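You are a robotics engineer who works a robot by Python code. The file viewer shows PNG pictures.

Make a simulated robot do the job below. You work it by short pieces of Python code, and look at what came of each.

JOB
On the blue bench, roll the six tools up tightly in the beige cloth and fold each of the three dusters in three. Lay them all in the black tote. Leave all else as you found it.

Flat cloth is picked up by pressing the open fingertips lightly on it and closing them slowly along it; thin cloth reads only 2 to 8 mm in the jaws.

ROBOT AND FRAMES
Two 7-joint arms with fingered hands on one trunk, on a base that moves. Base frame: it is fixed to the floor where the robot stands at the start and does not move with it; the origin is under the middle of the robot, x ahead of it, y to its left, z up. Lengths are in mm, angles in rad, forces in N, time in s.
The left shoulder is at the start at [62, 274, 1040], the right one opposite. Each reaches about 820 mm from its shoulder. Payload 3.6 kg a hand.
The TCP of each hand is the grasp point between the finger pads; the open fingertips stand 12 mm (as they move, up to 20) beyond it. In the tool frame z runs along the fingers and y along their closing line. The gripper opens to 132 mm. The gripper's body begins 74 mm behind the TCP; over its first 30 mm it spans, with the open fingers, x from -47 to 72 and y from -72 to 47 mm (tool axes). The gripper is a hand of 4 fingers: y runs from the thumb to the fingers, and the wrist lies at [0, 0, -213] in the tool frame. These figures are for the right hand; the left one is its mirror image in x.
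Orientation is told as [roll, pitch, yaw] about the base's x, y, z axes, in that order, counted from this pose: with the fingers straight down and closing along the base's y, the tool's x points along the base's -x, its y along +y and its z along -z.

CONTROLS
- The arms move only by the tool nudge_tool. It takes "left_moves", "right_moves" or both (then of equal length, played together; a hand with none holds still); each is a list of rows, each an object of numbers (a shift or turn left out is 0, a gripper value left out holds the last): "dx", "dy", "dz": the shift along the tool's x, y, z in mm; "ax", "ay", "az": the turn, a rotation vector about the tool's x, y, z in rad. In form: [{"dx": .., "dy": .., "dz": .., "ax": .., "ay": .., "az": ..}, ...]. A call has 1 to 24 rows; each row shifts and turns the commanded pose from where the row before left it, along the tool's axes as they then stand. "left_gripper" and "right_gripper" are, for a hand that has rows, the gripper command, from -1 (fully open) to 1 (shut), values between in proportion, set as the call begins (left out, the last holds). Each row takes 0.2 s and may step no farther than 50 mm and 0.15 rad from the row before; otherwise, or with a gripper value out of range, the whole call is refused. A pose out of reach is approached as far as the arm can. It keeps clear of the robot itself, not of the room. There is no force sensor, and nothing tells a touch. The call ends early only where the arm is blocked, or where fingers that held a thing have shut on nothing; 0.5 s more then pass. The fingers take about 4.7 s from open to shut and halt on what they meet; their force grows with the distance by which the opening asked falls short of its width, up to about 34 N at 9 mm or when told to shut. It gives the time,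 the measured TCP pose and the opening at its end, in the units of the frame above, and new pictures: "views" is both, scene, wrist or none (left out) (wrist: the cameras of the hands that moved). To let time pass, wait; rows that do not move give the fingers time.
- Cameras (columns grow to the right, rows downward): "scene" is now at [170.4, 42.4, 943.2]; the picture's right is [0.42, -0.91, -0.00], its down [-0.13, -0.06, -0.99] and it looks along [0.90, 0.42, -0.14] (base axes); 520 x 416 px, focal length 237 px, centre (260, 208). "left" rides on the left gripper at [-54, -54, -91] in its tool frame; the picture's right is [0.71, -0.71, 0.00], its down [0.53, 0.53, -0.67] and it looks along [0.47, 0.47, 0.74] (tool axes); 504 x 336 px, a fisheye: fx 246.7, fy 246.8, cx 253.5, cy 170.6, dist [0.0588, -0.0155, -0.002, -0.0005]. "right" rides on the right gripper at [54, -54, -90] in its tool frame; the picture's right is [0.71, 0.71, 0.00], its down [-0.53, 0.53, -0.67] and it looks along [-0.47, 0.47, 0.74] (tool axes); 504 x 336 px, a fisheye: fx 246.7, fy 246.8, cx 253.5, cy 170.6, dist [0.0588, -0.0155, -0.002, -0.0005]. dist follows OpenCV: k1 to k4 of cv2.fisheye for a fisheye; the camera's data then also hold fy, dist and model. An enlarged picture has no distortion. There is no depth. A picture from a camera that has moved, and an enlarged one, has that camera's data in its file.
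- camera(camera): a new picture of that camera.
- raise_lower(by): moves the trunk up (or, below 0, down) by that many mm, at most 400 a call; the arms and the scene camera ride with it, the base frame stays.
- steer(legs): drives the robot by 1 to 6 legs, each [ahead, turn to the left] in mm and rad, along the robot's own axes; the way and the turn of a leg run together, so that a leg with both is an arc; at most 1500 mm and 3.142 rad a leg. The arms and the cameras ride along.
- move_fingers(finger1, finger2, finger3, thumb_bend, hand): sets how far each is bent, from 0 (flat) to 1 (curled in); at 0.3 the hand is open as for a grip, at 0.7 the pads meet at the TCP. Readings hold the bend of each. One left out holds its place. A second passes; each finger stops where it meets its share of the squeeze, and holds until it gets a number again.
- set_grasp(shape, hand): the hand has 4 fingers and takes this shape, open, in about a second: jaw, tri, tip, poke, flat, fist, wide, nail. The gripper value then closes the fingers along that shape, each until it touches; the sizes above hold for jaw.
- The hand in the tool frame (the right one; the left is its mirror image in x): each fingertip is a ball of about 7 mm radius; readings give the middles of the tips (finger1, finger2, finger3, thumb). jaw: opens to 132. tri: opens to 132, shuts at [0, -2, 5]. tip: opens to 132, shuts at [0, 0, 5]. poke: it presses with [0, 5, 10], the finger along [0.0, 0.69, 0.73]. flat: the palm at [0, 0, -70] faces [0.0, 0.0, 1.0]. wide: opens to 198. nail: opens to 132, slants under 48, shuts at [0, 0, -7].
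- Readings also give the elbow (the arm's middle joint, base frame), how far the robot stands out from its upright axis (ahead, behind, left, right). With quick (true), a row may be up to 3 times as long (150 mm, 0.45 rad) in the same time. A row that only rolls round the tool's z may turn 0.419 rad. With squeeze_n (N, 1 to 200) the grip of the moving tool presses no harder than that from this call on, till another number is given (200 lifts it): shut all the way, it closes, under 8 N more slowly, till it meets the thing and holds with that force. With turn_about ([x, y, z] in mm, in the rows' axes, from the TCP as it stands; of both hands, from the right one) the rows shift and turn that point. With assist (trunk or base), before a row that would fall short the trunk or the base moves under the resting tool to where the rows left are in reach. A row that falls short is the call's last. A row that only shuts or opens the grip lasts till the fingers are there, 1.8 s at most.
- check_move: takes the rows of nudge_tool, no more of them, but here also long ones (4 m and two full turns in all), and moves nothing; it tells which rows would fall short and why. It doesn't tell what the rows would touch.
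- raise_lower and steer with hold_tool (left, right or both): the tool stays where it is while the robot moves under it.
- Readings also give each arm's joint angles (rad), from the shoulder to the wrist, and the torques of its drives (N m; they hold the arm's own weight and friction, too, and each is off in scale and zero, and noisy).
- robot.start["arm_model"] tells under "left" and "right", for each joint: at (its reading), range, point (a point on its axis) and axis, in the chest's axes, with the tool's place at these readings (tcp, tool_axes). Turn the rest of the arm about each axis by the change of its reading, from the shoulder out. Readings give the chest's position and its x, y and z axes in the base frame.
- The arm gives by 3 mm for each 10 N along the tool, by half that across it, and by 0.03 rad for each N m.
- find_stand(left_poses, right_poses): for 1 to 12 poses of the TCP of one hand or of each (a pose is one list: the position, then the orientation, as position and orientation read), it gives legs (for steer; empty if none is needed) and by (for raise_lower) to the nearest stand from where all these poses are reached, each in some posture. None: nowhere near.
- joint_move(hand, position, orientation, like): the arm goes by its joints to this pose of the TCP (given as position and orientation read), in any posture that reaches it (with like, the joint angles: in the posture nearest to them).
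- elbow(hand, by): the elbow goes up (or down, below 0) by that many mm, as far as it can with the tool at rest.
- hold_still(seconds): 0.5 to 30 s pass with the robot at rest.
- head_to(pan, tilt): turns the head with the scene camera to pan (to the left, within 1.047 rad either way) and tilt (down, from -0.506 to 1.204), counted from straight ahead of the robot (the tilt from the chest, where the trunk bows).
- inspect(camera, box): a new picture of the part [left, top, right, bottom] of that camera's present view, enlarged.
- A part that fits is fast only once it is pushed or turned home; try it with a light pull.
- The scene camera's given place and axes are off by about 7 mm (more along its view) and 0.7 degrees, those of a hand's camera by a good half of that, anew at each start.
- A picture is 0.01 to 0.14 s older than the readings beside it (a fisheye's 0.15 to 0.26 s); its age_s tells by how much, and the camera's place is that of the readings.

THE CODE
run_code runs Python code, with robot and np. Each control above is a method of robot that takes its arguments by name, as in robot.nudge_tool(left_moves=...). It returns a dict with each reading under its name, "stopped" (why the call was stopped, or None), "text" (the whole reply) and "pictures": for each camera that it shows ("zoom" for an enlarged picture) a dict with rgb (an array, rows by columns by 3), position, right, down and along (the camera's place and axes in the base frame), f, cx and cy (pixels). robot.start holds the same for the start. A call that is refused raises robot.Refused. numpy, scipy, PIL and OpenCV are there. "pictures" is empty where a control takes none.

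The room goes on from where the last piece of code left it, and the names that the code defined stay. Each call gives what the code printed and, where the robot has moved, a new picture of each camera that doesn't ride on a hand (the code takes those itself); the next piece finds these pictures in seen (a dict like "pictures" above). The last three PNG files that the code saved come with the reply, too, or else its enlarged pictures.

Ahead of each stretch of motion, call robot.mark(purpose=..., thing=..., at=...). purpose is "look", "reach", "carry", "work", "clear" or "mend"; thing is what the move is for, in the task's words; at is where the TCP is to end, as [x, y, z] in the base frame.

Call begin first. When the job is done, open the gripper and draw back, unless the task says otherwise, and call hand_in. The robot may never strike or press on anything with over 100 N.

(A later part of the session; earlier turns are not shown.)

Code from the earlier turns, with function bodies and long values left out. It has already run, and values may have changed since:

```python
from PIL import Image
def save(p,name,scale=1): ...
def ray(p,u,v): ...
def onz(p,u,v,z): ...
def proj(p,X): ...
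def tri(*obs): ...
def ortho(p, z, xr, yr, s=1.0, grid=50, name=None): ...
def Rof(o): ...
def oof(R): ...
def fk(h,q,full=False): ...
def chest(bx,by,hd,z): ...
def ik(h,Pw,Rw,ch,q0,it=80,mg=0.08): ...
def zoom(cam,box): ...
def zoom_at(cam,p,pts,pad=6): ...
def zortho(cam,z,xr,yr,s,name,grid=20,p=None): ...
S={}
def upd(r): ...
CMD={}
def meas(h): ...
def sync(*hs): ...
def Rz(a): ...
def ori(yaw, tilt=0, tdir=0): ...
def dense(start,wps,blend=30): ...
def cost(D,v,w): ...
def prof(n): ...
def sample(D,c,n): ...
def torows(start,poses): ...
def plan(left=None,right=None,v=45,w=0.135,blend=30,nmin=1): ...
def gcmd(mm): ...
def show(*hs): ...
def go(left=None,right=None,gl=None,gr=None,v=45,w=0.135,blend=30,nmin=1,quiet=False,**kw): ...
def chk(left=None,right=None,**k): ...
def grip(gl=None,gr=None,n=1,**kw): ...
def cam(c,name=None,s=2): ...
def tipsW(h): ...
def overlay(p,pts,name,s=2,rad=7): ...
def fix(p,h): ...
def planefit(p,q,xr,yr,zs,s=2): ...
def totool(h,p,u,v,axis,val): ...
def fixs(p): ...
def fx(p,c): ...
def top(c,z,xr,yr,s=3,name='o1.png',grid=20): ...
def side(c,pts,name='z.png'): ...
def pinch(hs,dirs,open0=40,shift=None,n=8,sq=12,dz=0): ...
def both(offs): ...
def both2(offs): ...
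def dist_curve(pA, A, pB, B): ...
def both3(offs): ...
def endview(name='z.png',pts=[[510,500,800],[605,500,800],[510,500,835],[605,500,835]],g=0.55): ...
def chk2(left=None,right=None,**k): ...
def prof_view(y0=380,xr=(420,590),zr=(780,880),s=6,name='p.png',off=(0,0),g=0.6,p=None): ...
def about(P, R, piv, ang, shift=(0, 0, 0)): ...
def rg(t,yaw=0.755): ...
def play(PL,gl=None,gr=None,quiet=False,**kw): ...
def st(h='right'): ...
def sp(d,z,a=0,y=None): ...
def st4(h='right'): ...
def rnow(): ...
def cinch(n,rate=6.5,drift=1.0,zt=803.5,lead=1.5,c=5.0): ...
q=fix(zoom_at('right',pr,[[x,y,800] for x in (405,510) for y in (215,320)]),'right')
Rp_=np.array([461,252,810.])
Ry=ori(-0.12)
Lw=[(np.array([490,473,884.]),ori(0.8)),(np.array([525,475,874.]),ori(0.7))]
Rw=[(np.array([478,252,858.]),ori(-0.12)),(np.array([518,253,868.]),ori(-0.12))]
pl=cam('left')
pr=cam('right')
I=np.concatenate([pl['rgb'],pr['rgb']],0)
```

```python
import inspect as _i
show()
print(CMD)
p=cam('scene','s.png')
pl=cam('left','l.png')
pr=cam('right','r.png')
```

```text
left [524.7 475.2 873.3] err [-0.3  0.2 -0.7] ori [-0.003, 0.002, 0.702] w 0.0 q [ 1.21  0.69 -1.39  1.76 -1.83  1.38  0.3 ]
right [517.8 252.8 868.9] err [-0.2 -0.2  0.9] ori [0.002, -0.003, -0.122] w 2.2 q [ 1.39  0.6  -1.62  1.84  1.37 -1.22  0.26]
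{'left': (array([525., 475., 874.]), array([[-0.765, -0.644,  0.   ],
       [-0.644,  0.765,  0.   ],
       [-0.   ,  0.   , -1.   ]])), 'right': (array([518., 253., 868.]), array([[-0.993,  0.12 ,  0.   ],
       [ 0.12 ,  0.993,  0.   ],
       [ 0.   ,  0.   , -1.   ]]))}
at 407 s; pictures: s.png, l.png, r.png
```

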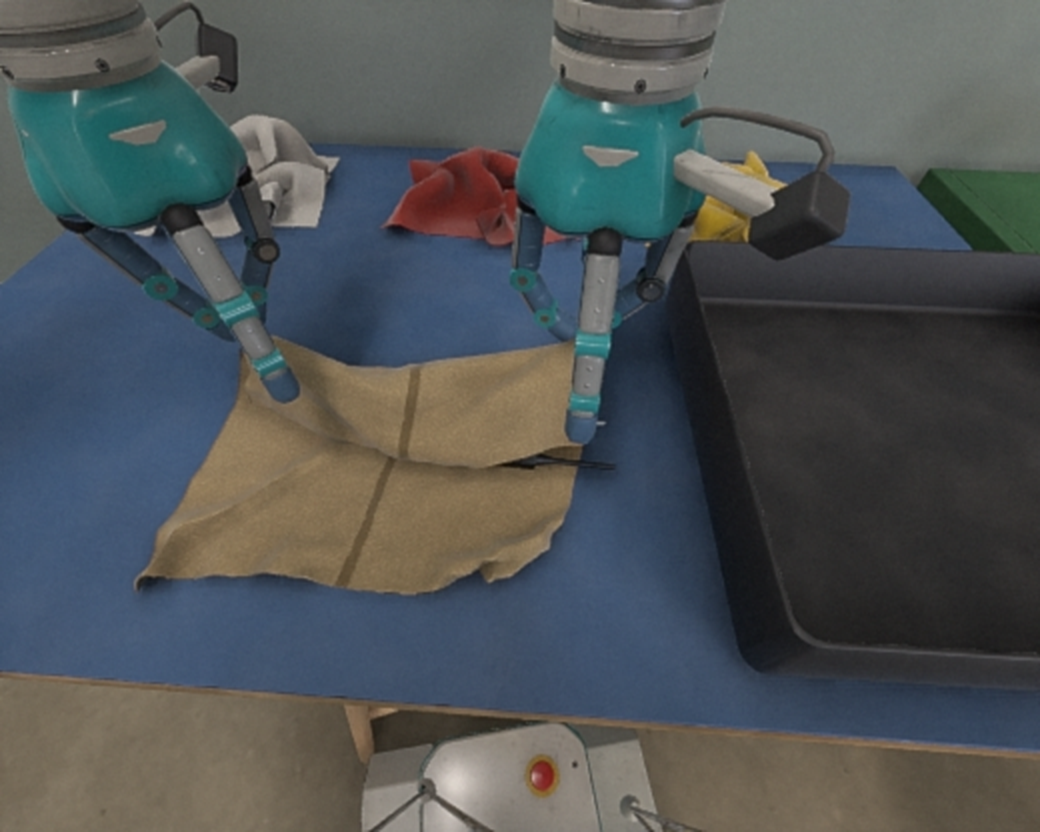

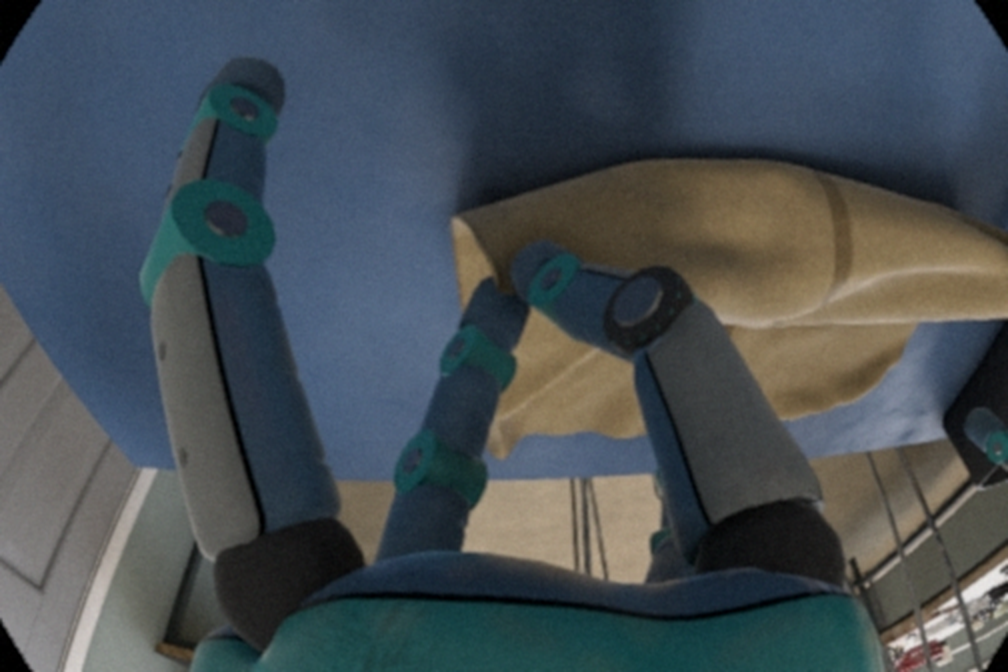

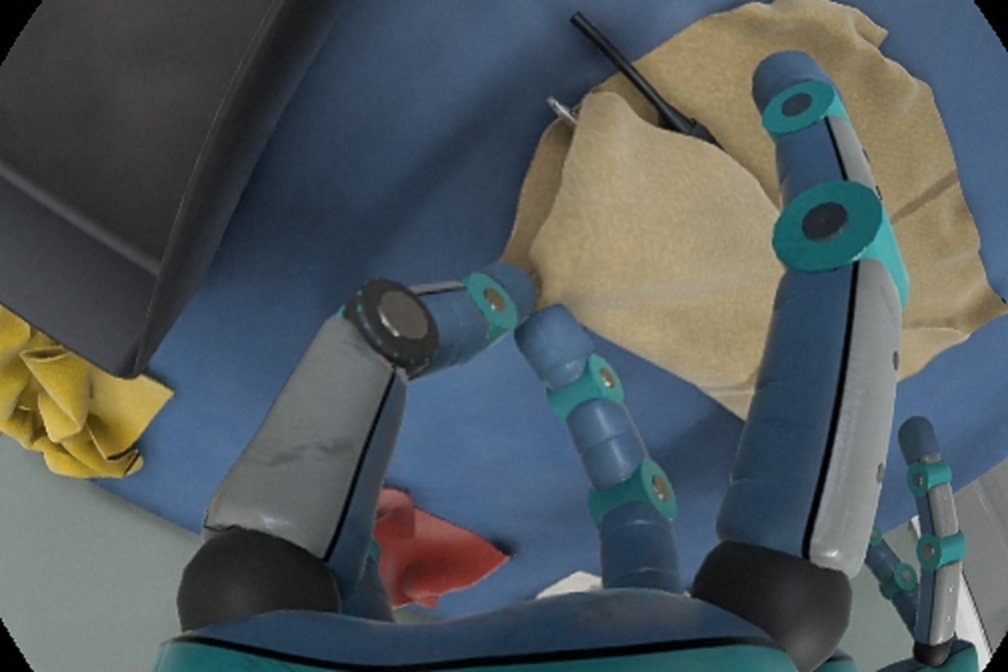

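```python
robot.mark(purpose="mend", thing="beige cloth", at=[560,252,835])
go(left=[[545,476,866],[562,477,846]],right=[[540,253,860],[556,252,838]],v=30)
p=cam('scene','s.png')
pl=cam('left','l.png')
pr=cam('right','r.png')
```

```text
left [562.3 477.  845.3] err [ 0.3  0.  -0.7] ori [-0.003, 0.004, 0.703] w 0.0 q [ 1.2   0.61 -1.4   1.54 -1.83  1.33  0.16]
right [555.4 251.4 837.8] err [-0.6 -0.6 -0.2] ori [-0.002, 0.0, -0.12] w 2.2 q [ 1.34  0.56 -1.63  1.66  1.38 -1.18  0.11]
at 408 s; pictures: scene, s.png, l.png, r.png
```

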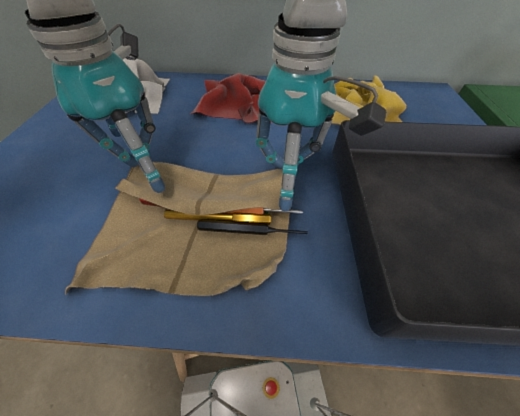

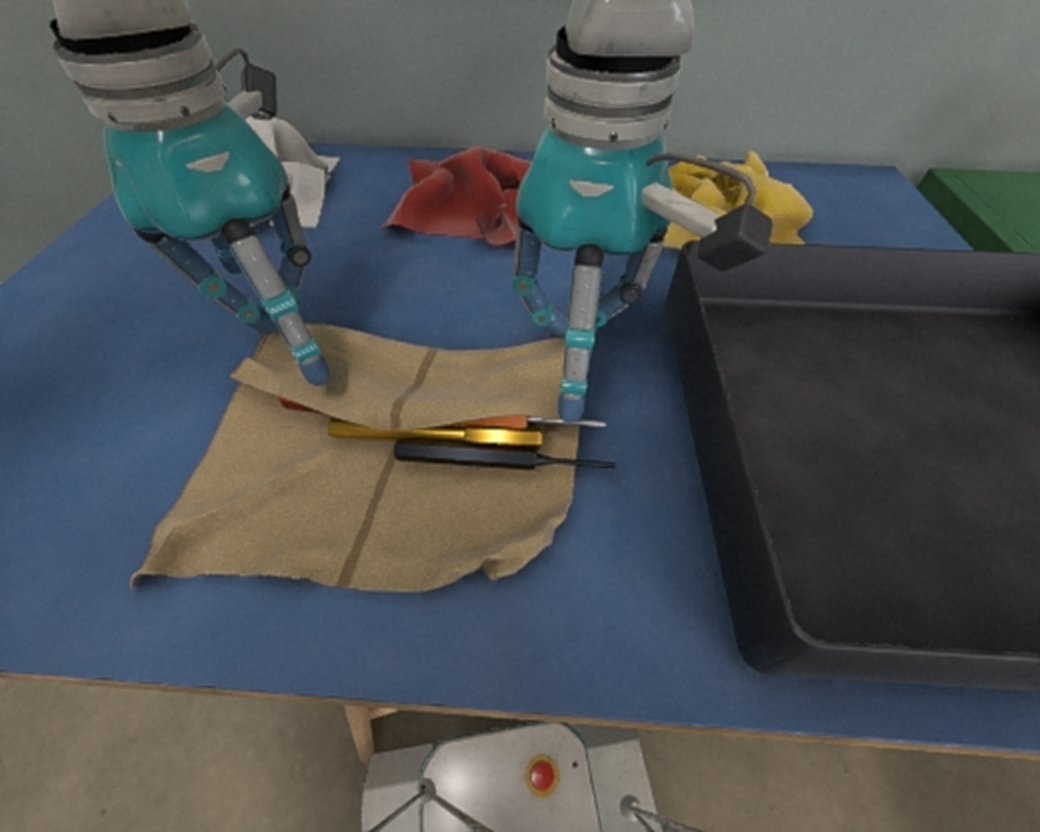

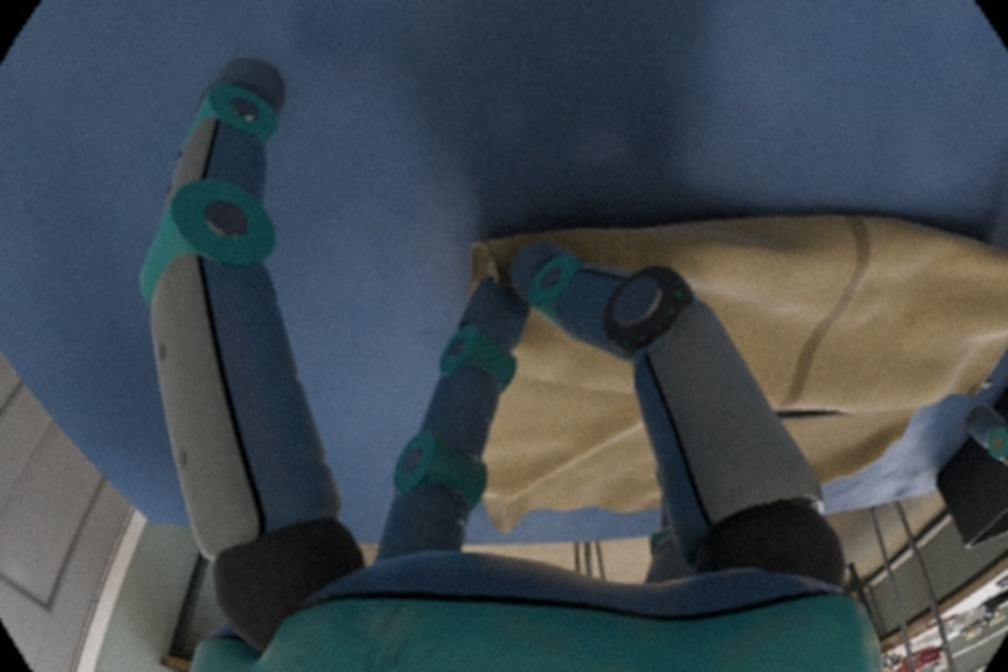

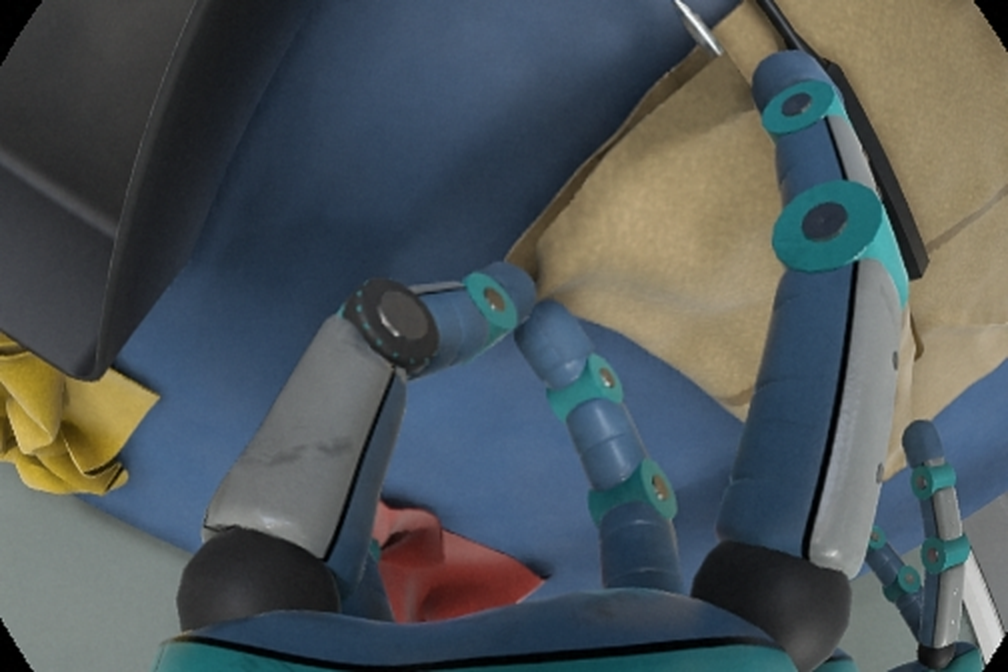

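```python
go(left=[[580,478,832],[590,478,822]],right=[[572,252,826],[582,252,817]],v=25)
p=cam('scene','s.png')
pl=cam('left','l.png')
pr=cam('right','r.png')
```

```text
left [590.3 477.7 821.2] err [ 0.3 -0.3 -0.8] ori [-0.002, -0.003, 0.702] w 0.0 q [ 1.19  0.52 -1.41  1.35 -1.83  1.29  0.06]
right [581.5 251.9 817.2] err [-0.5 -0.1  0.2] ori [-0.003, -0.004, -0.121] w 2.2 q [ 1.31  0.52 -1.63  1.51  1.39 -1.15  0.  ]
at 409 s; pictures: scene, s.png, l.png, r.png
```

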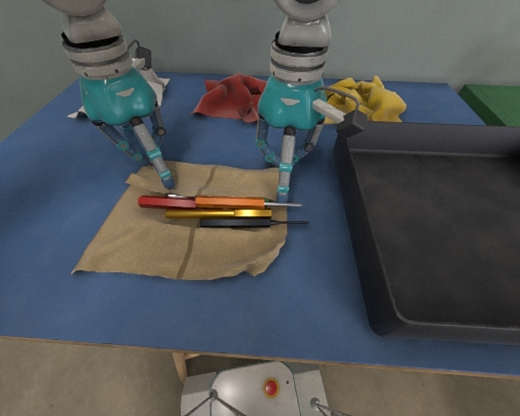

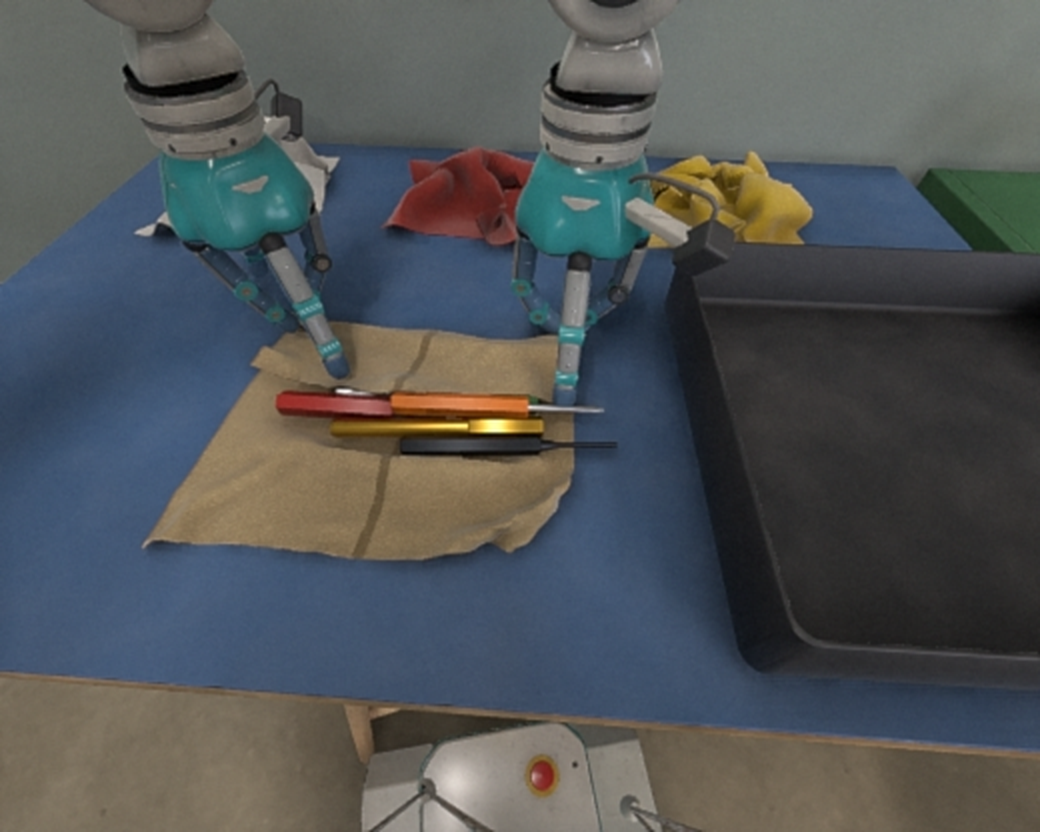

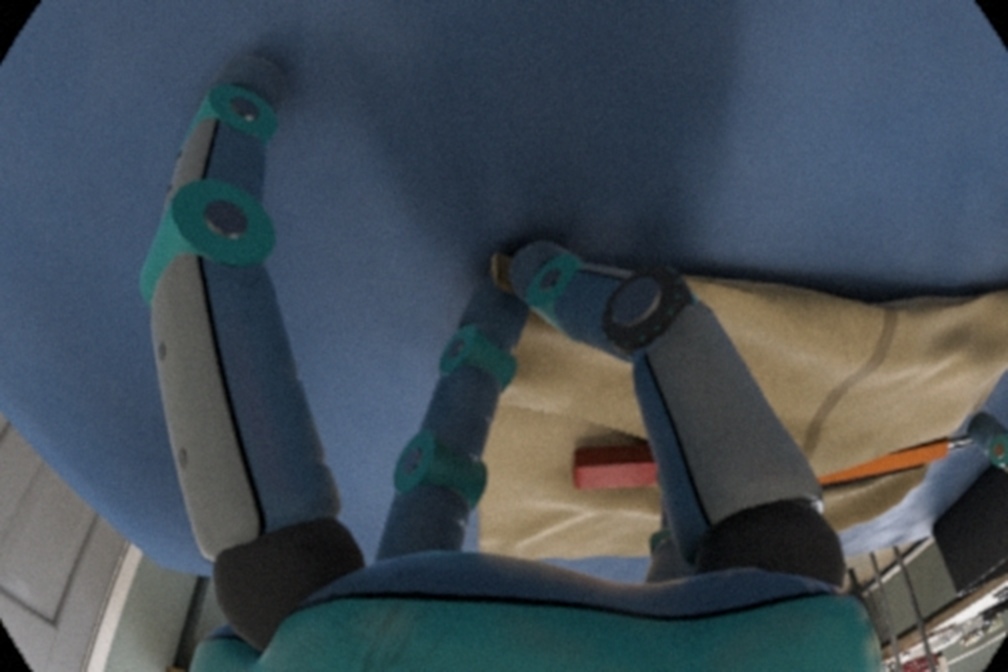

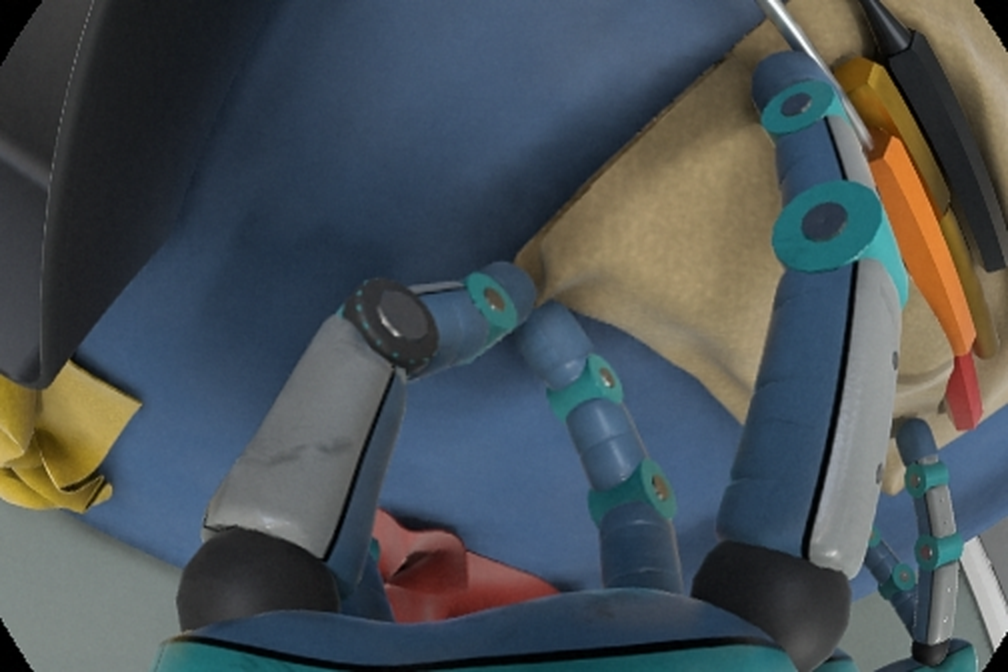

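```python
robot.mark(purpose="clear", thing="beige cloth", at=[585,256,880])
grip(gl=34,gr=34,n=3)
go(left=[[590,484,850],[585,500,885]],right=[[582,252,845],[585,254,885]],v=35)
p=cam('scene','s.png')
top('scene',805,(350,660),(200,540),3,'o1.png')
pr=cam('right','r.png')
```

```text
left [590.  477.9 821.3] err [ 0.  -0.1 -0.7] ori [0.0, -0.003, 0.702] w 34.8 q [ 1.19  0.52 -1.41  1.35 -1.83  1.29  0.06]
right [581.8 251.7 817.4] err [-0.2 -0.3  0.4] ori [-0.002, -0.004, -0.121] w 34.8 q [ 1.31  0.52 -1.63  1.51  1.39 -1.15  0.  ]
left [585.6 500.1 884.4] err [ 0.6  0.1 -0.6] ori [-0.002, -0.003, 0.702] w 34.8 q [ 1.25  0.66 -1.35  1.51 -1.75  1.38  0.08]
right [584.7 253.5 886.2] err [-0.3 -0.5  1.2] ori [-0.002, -0.004, -0.122] w 34.8 q [ 1.43  0.6  -1.58  1.62  1.49 -1.23  0.02]
at 411 s; pictures: scene, s.png, o1.png, r.png
```

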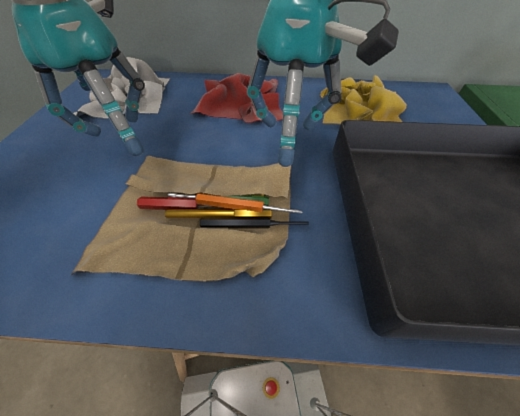

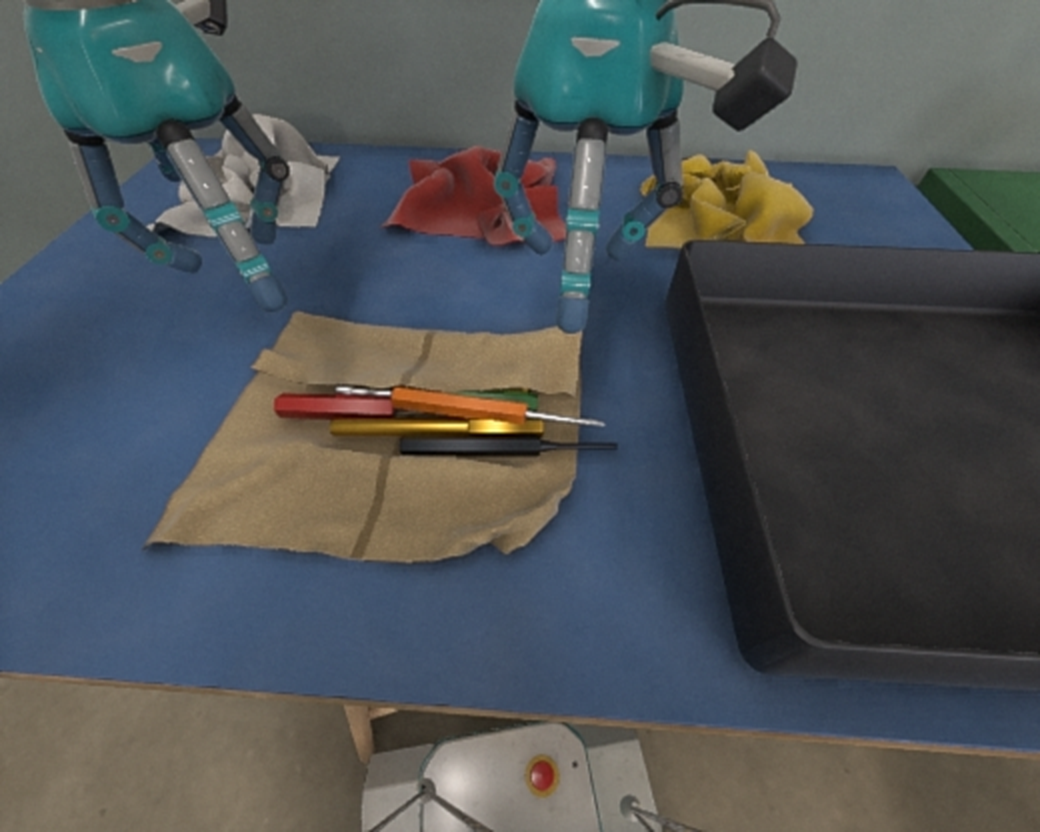

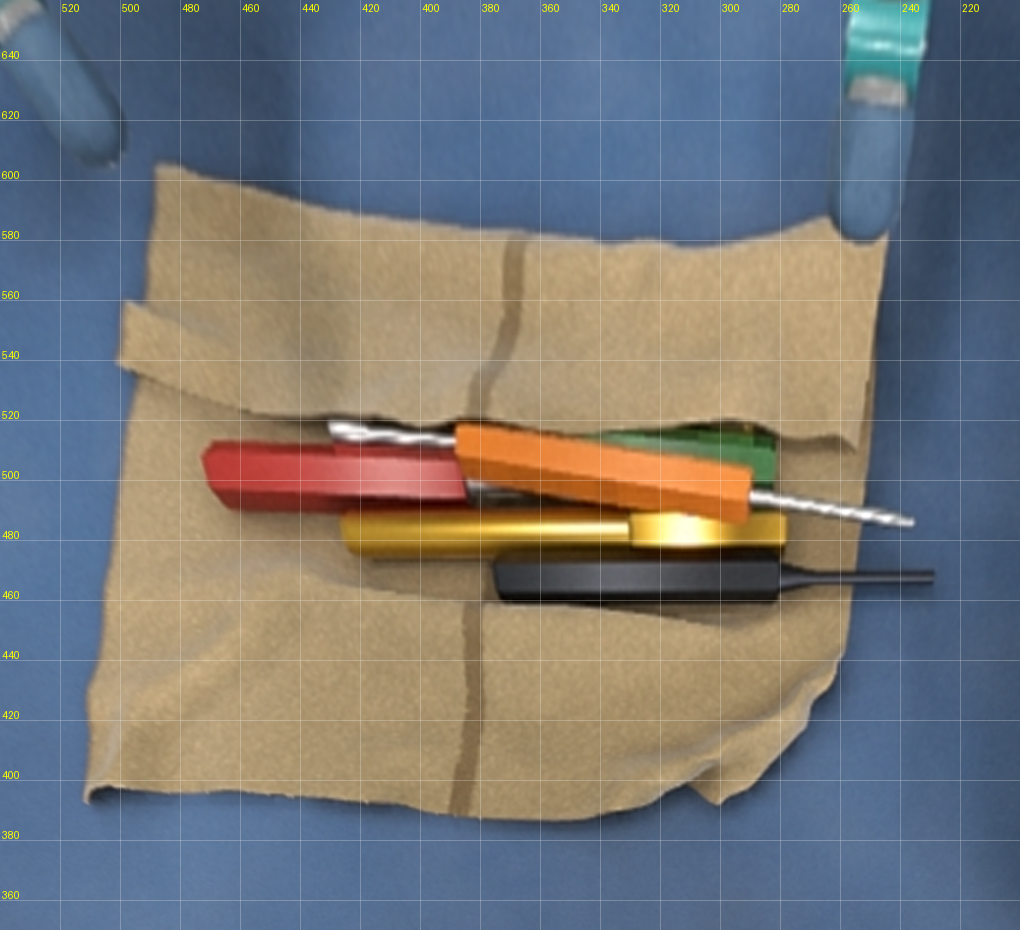

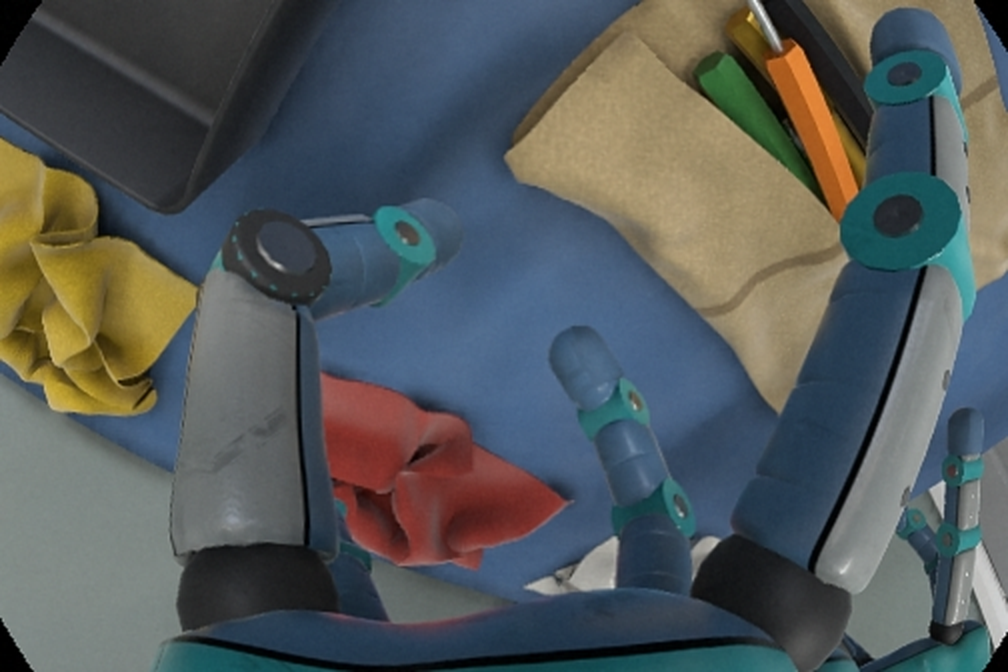

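```python
side('scene',[[440,490,800],[440,225,800],[540,490,830],[540,225,830]],'z1.png')
r=robot.inspect(camera='right',box=[300,0,470,130]); z=r['pictures']['zoom']; save(z,'z2.png',2)
pl=cam('left','l.png')
```

```text
at 411 s; pictures: z1.png, z2.png, l.png
```

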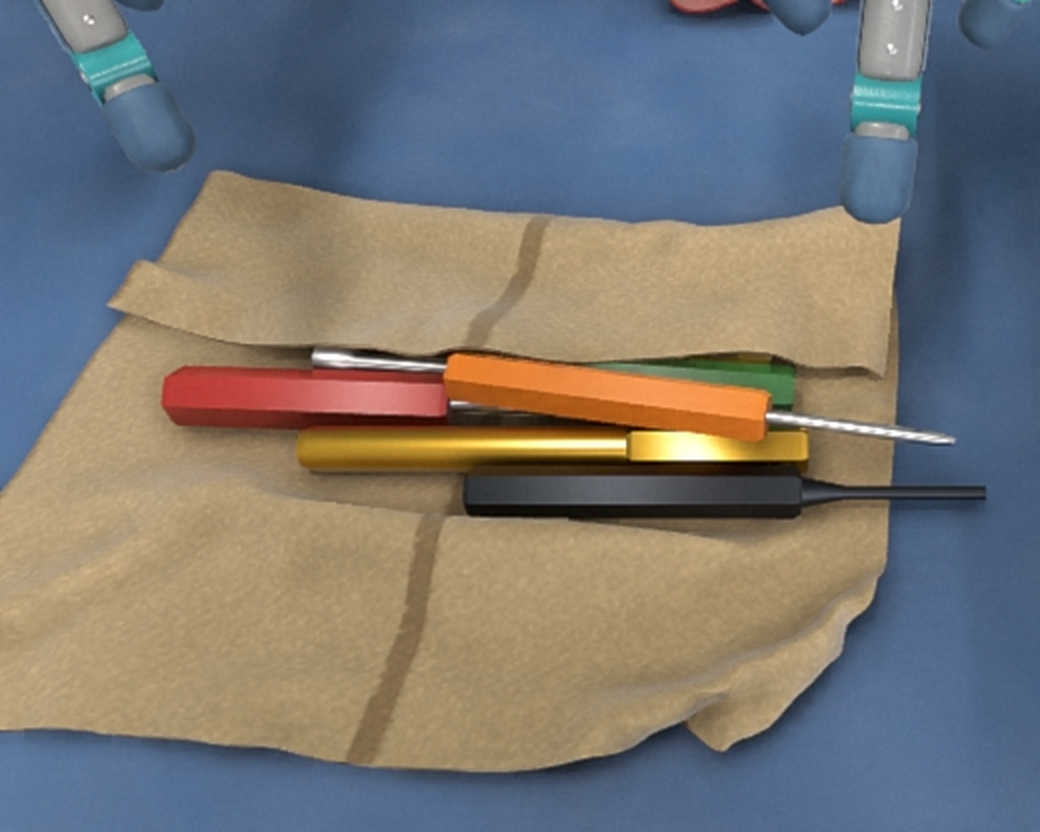

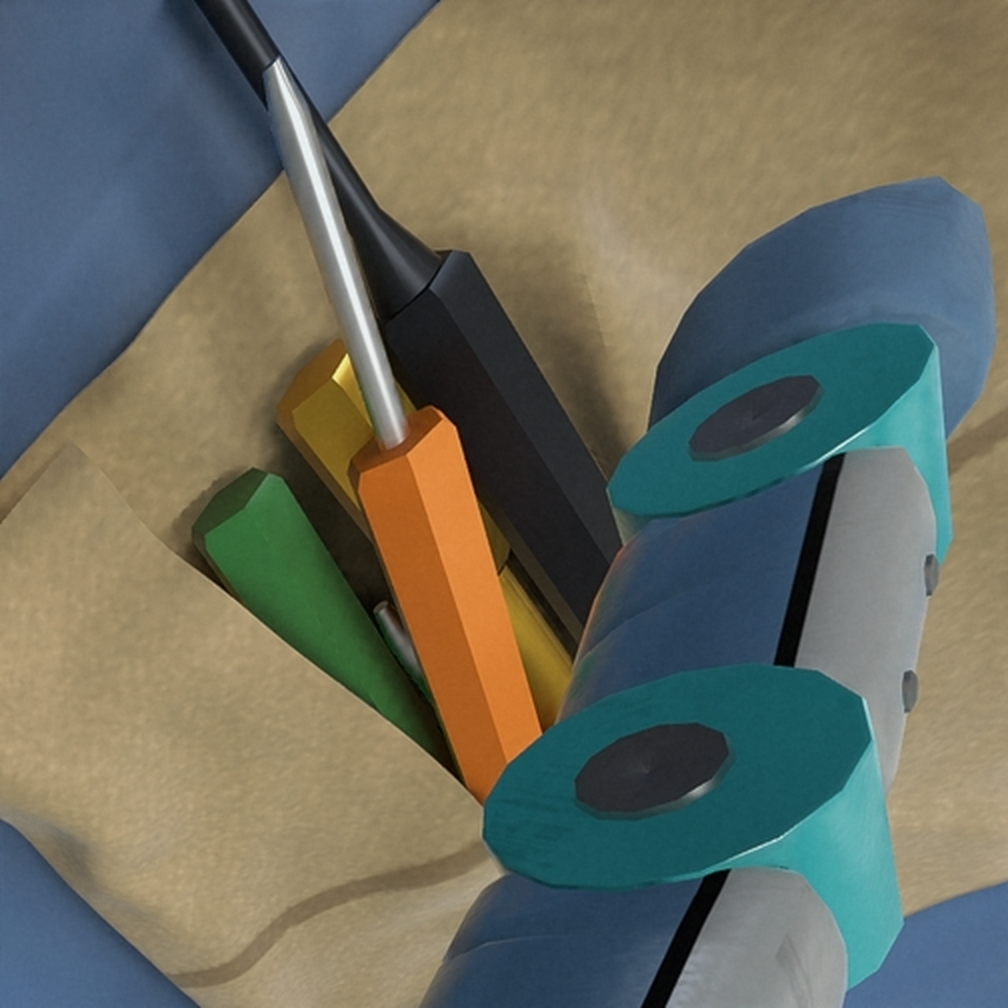

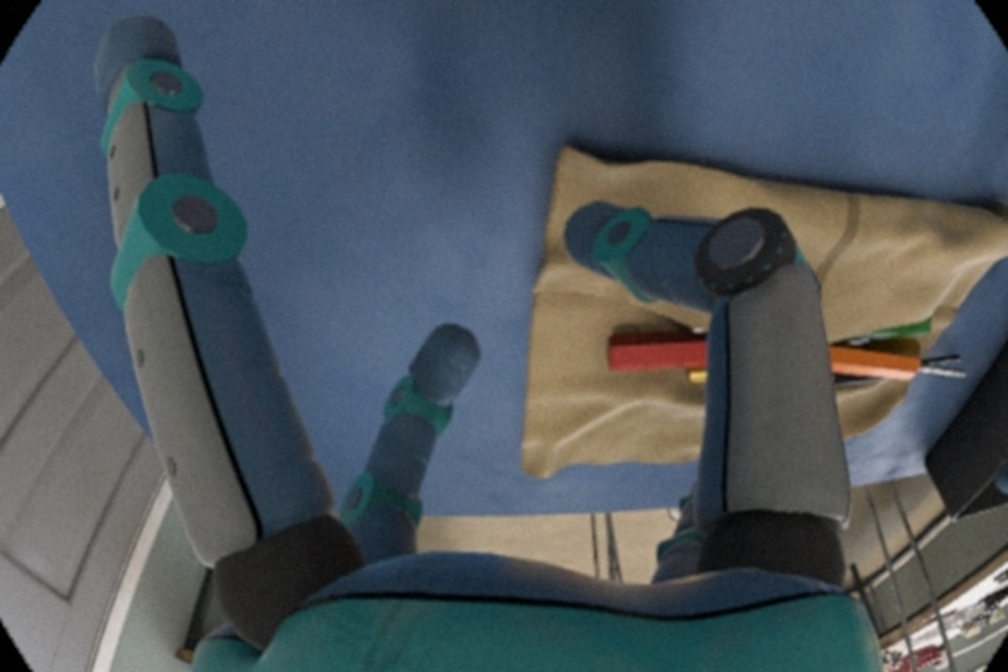

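```python
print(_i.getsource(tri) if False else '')
ps=cam('scene'); pl=cam('left'); pr=cam('right')
def T(*o):
    r=tri(*o); print(r); return r
T((ps,576/2,396/2),(fix(pr,'right'),632/2,33/2))
T((ps,576/2,396/2),(pr,632/2,33/2))
T((ps,251/2,366/2),(pl,535/2,292/2))
T((ps,296/2,312/2),(pl,565/2,145/2))
r=robot.inspect(camera='left',box=[240,60,360,180]); zl=r['pictures']['zoom']; save(zl,'z1.png',2)
r=robot.inspect(camera='right',box=[240,0,360,110]); zr=r['pictures']['zoom']; save(zr,'z2.png',2)
side('scene',[[500,520,800],[500,440,800],[610,520,820],[610,440,820]],'z3.png')
```

```text
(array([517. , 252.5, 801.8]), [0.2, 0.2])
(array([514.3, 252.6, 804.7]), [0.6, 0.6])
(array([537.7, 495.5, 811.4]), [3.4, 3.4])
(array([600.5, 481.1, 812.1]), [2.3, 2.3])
at 411 s; pictures: z1.png, z2.png, z3.png
```

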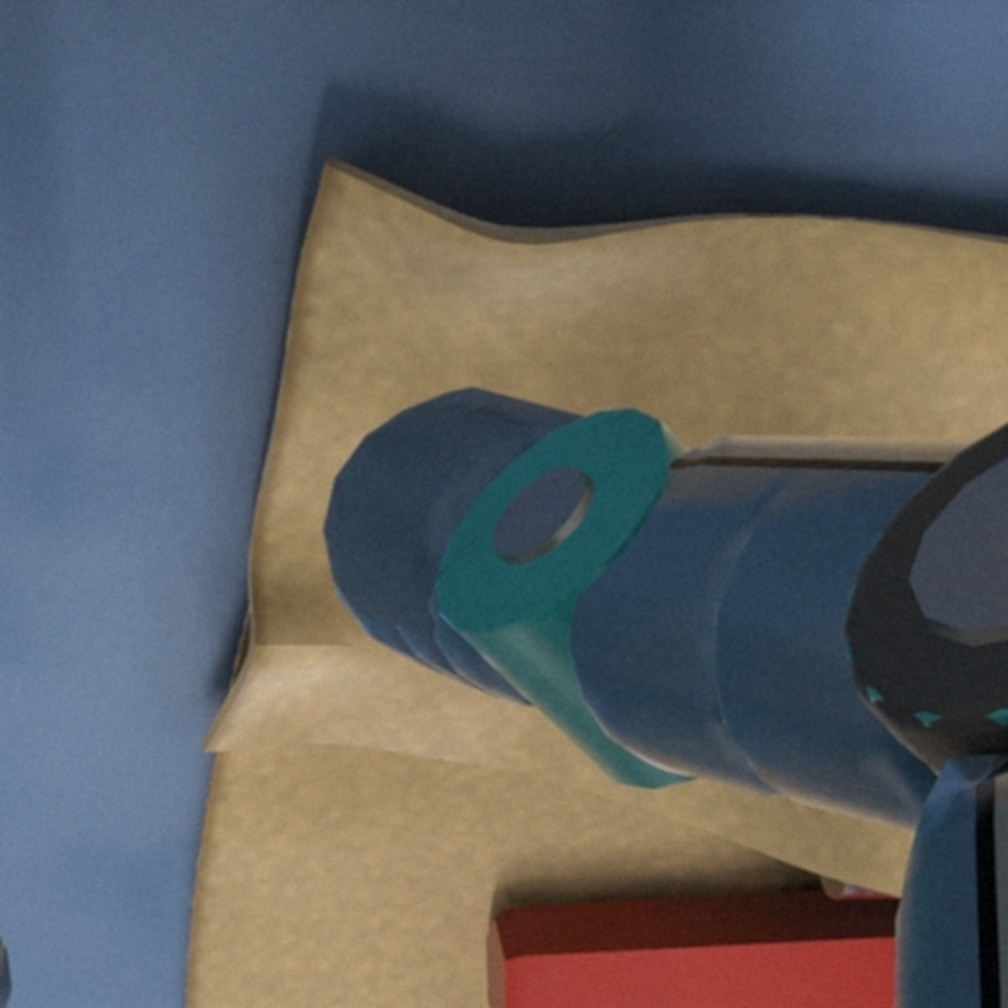

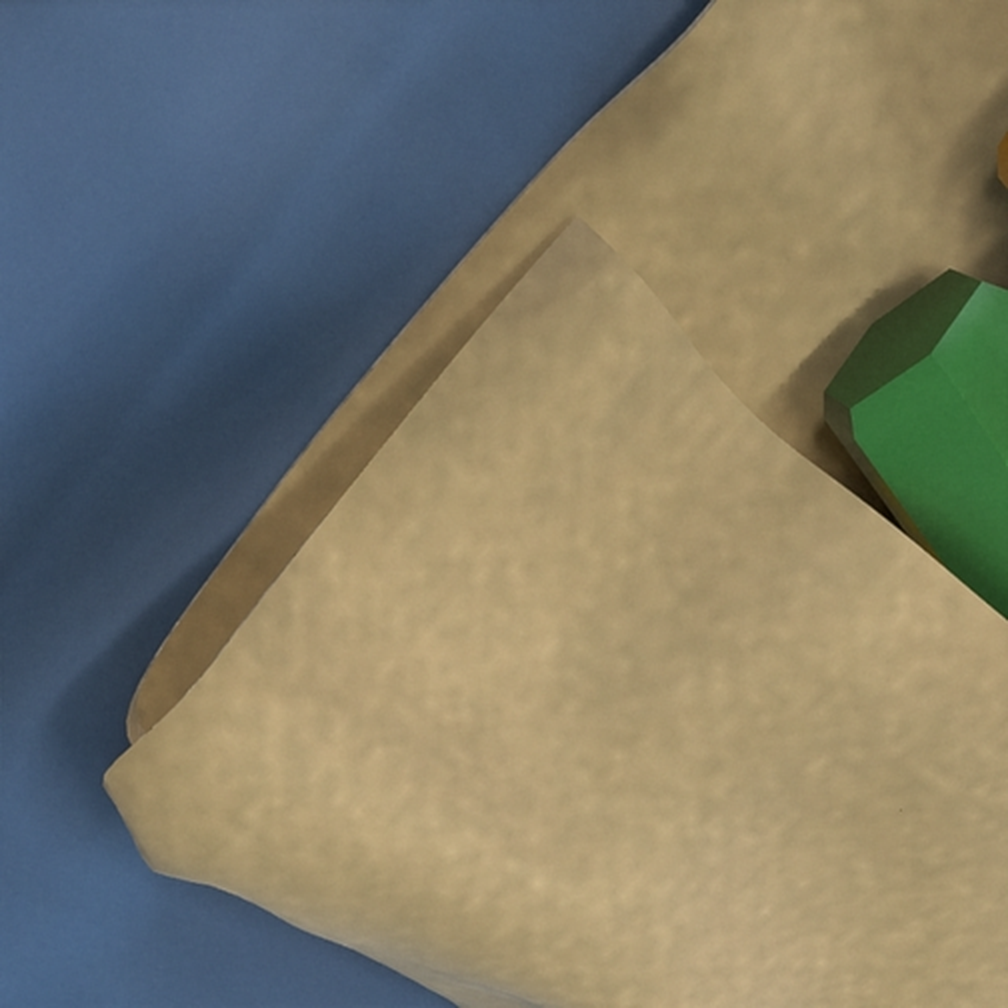

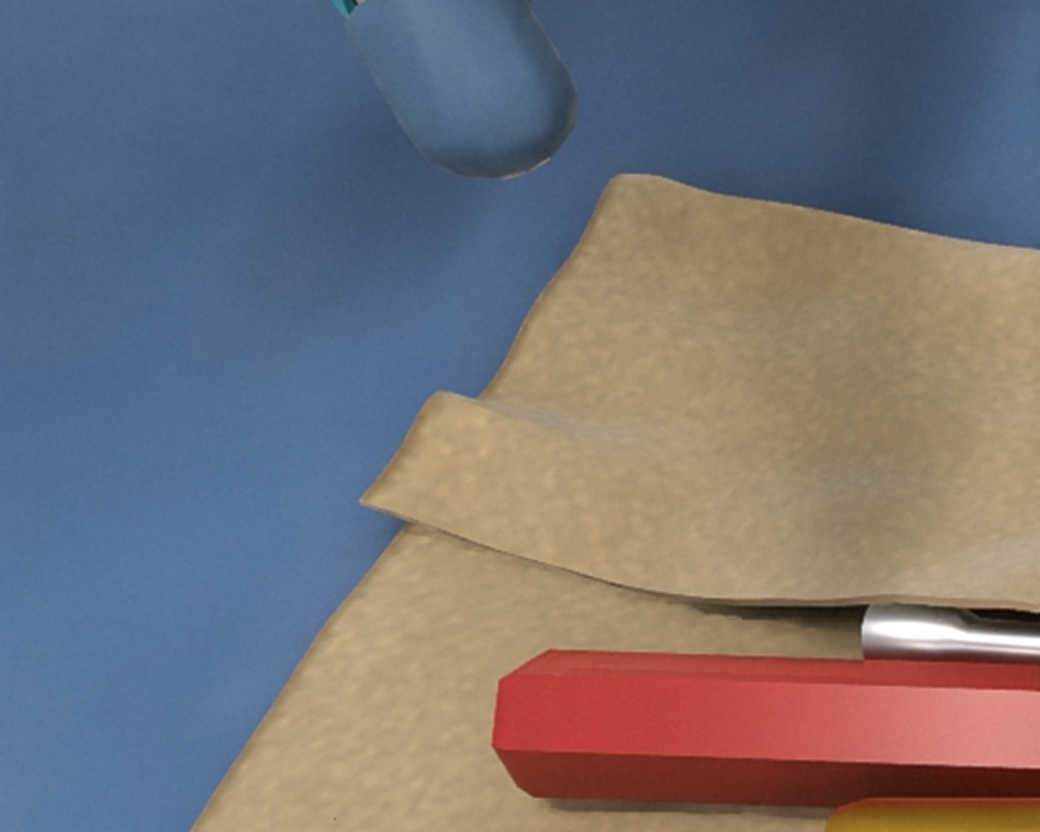

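```python
zs=zoom_at('scene',ps,[[500,520,800],[500,440,800],[610,520,820],[610,440,820]])
print(type(zs))
try:
    print(zs['rgb'].shape)
except Exception as e: print(e)
zlf=fix(zl,'left')
for nm,a,b in [('corner',(360,501),(203,749)),('ridge',(440,393),(250,645)),('fold',(620,175),(332,158))]:
    print(nm, tri((zs,a[0]/2,a[1]/2),(zlf,b[0]/2,b[1]/2)), tri((zs,a[0]/2,a[1]/2),(zl,b[0]/2,b[1]/2)))
print('base edge', onz(zs,330/2,625/2,802), onz(zlf,190/2,950/2,802), onz(zl,190/2,950/2,802))
print('red end', tri((zs,492/2,745/2),(zlf,505/2,958/2)))
print(tipsW('left'))
print(ori(0,0.42,np.pi/2), ori(0,0.42,-np.pi/2))
```

```text
<class 'dict'>
(416, 520, 3)
corner (array([535.8, 497.4, 809.2]), [0.9, 0.9]) (array([536.4, 495.8, 808.8]), [2.5, 2.5])
ridge (array([551.9, 491.4, 813. ]), [0.3, 0.3]) (array([552.5, 489.9, 812.7]), [2.0, 2.0])
fold (array([599.6, 482.6, 810.4]), [0.5, 0.5]) (array([600.2, 481.1, 810.3]), [2.1, 2.1])
base edge [520.572 499.969 802.   ] [499.856 499.875 802.   ] [501.906 496.859 802.   ]
red end (array([497.6, 464.6, 807.6]), [4.2, 4.2])
[[658.698 562.599 893.788]
 [570.443 518.046 879.253]
 [513.398 438.932 893.716]
 [600.746 481.595 879.447]]
[[-1.    -0.     0.   ]
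 [ 0.     0.913  0.408]
 [-0.     0.408 -0.913]] [[-1.     0.     0.   ]
 [-0.     0.913 -0.408]
 [-0.    -0.408 -0.913]]
at 411 s; pictures: 926_zoom.png
```

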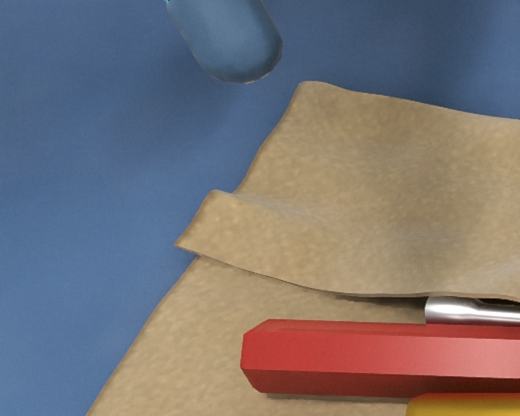

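```python
RL=ori(0.05,0.42,-np.pi/2)
print(chk2([([555,505,850],RL),([549,498,821],RL),([600,490,880],RL),([650,485,830],RL)],None))
robot.mark(purpose="reach", thing="beige cloth", at=[549,498,821])
go(left=[([556,508,850],RL),([549,499,821.5],RL)],gl=20,v=35)
print(tipsW('left'))
pl=cam('left','l.png')
side('scene',[[500,530,800],[500,440,800],[610,530,840],[610,440,840]],'z3.png')
```

```text
every row is in reach
left [549.2 499.  820.8] err [ 0.2  0.  -0.7] ori [-0.415, 0.023, 0.045] w 19.8 q [ 0.97  0.8  -1.26  1.55 -1.59  1.02 -0.86]
[[641.031 505.169 824.784]
 [547.63  512.605 809.664]
 [454.204 498.644 829.892]
 [550.22  481.539 822.272]]
at 413 s; pictures: scene, l.png, z3.png
```

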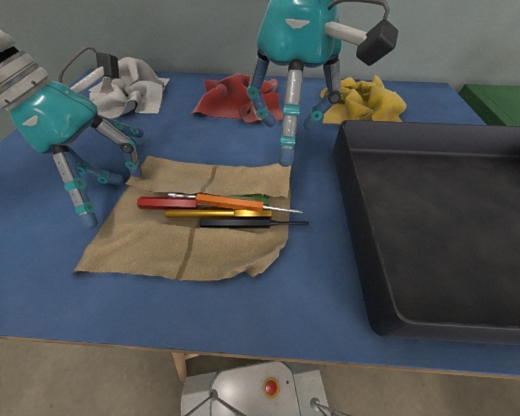

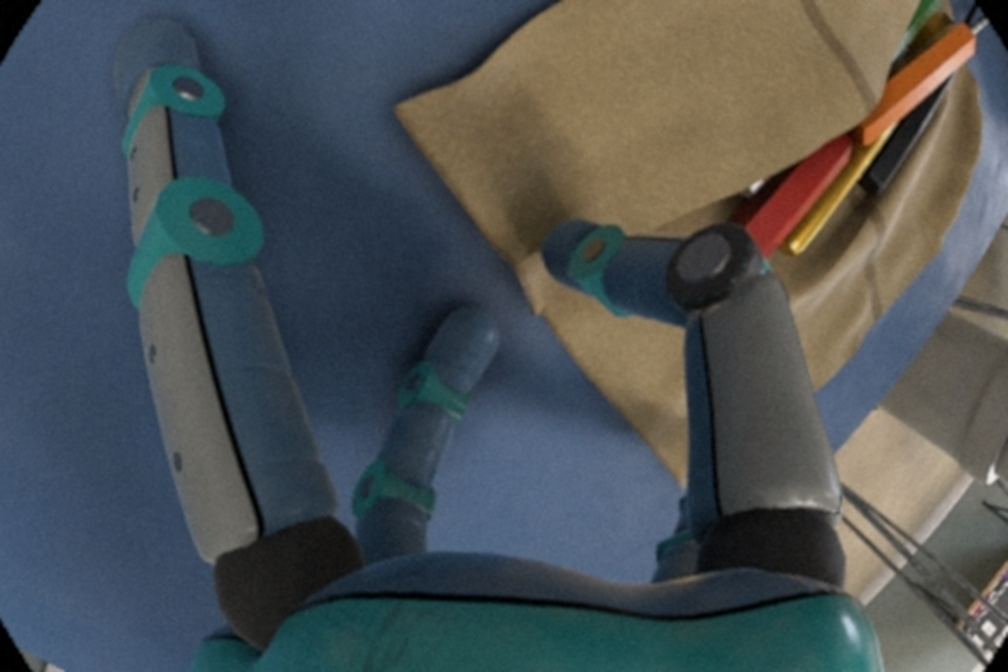

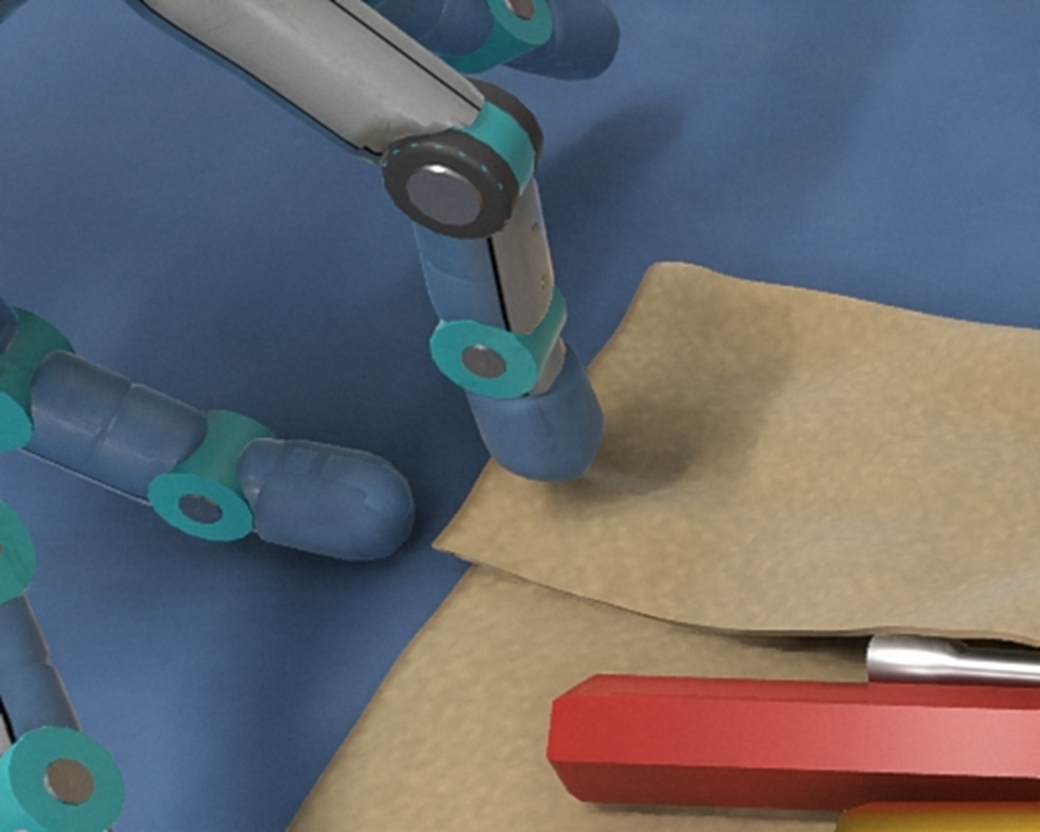

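```python
go(left=[([551,481,821.5],RL)],v=8)
print(tipsW('left'))
pl=cam('left','l.png')
side('scene',[[500,530,800],[500,440,800],[610,530,840],[610,440,840]],'z3.png')
```

```text
left [551.  480.9 820.4] err [ 0.  -0.1 -1.1] ori [-0.415, 0.023, 0.045] w 19.8 q [ 0.99  0.76 -1.27  1.55 -1.61  1.02 -0.82]
[[644.835 487.229 824.744]
 [549.43  494.505 809.264]
 [456.004 480.544 829.492]
 [552.02  463.439 821.872]]
at 415 s; pictures: scene, l.png, z3.png
```

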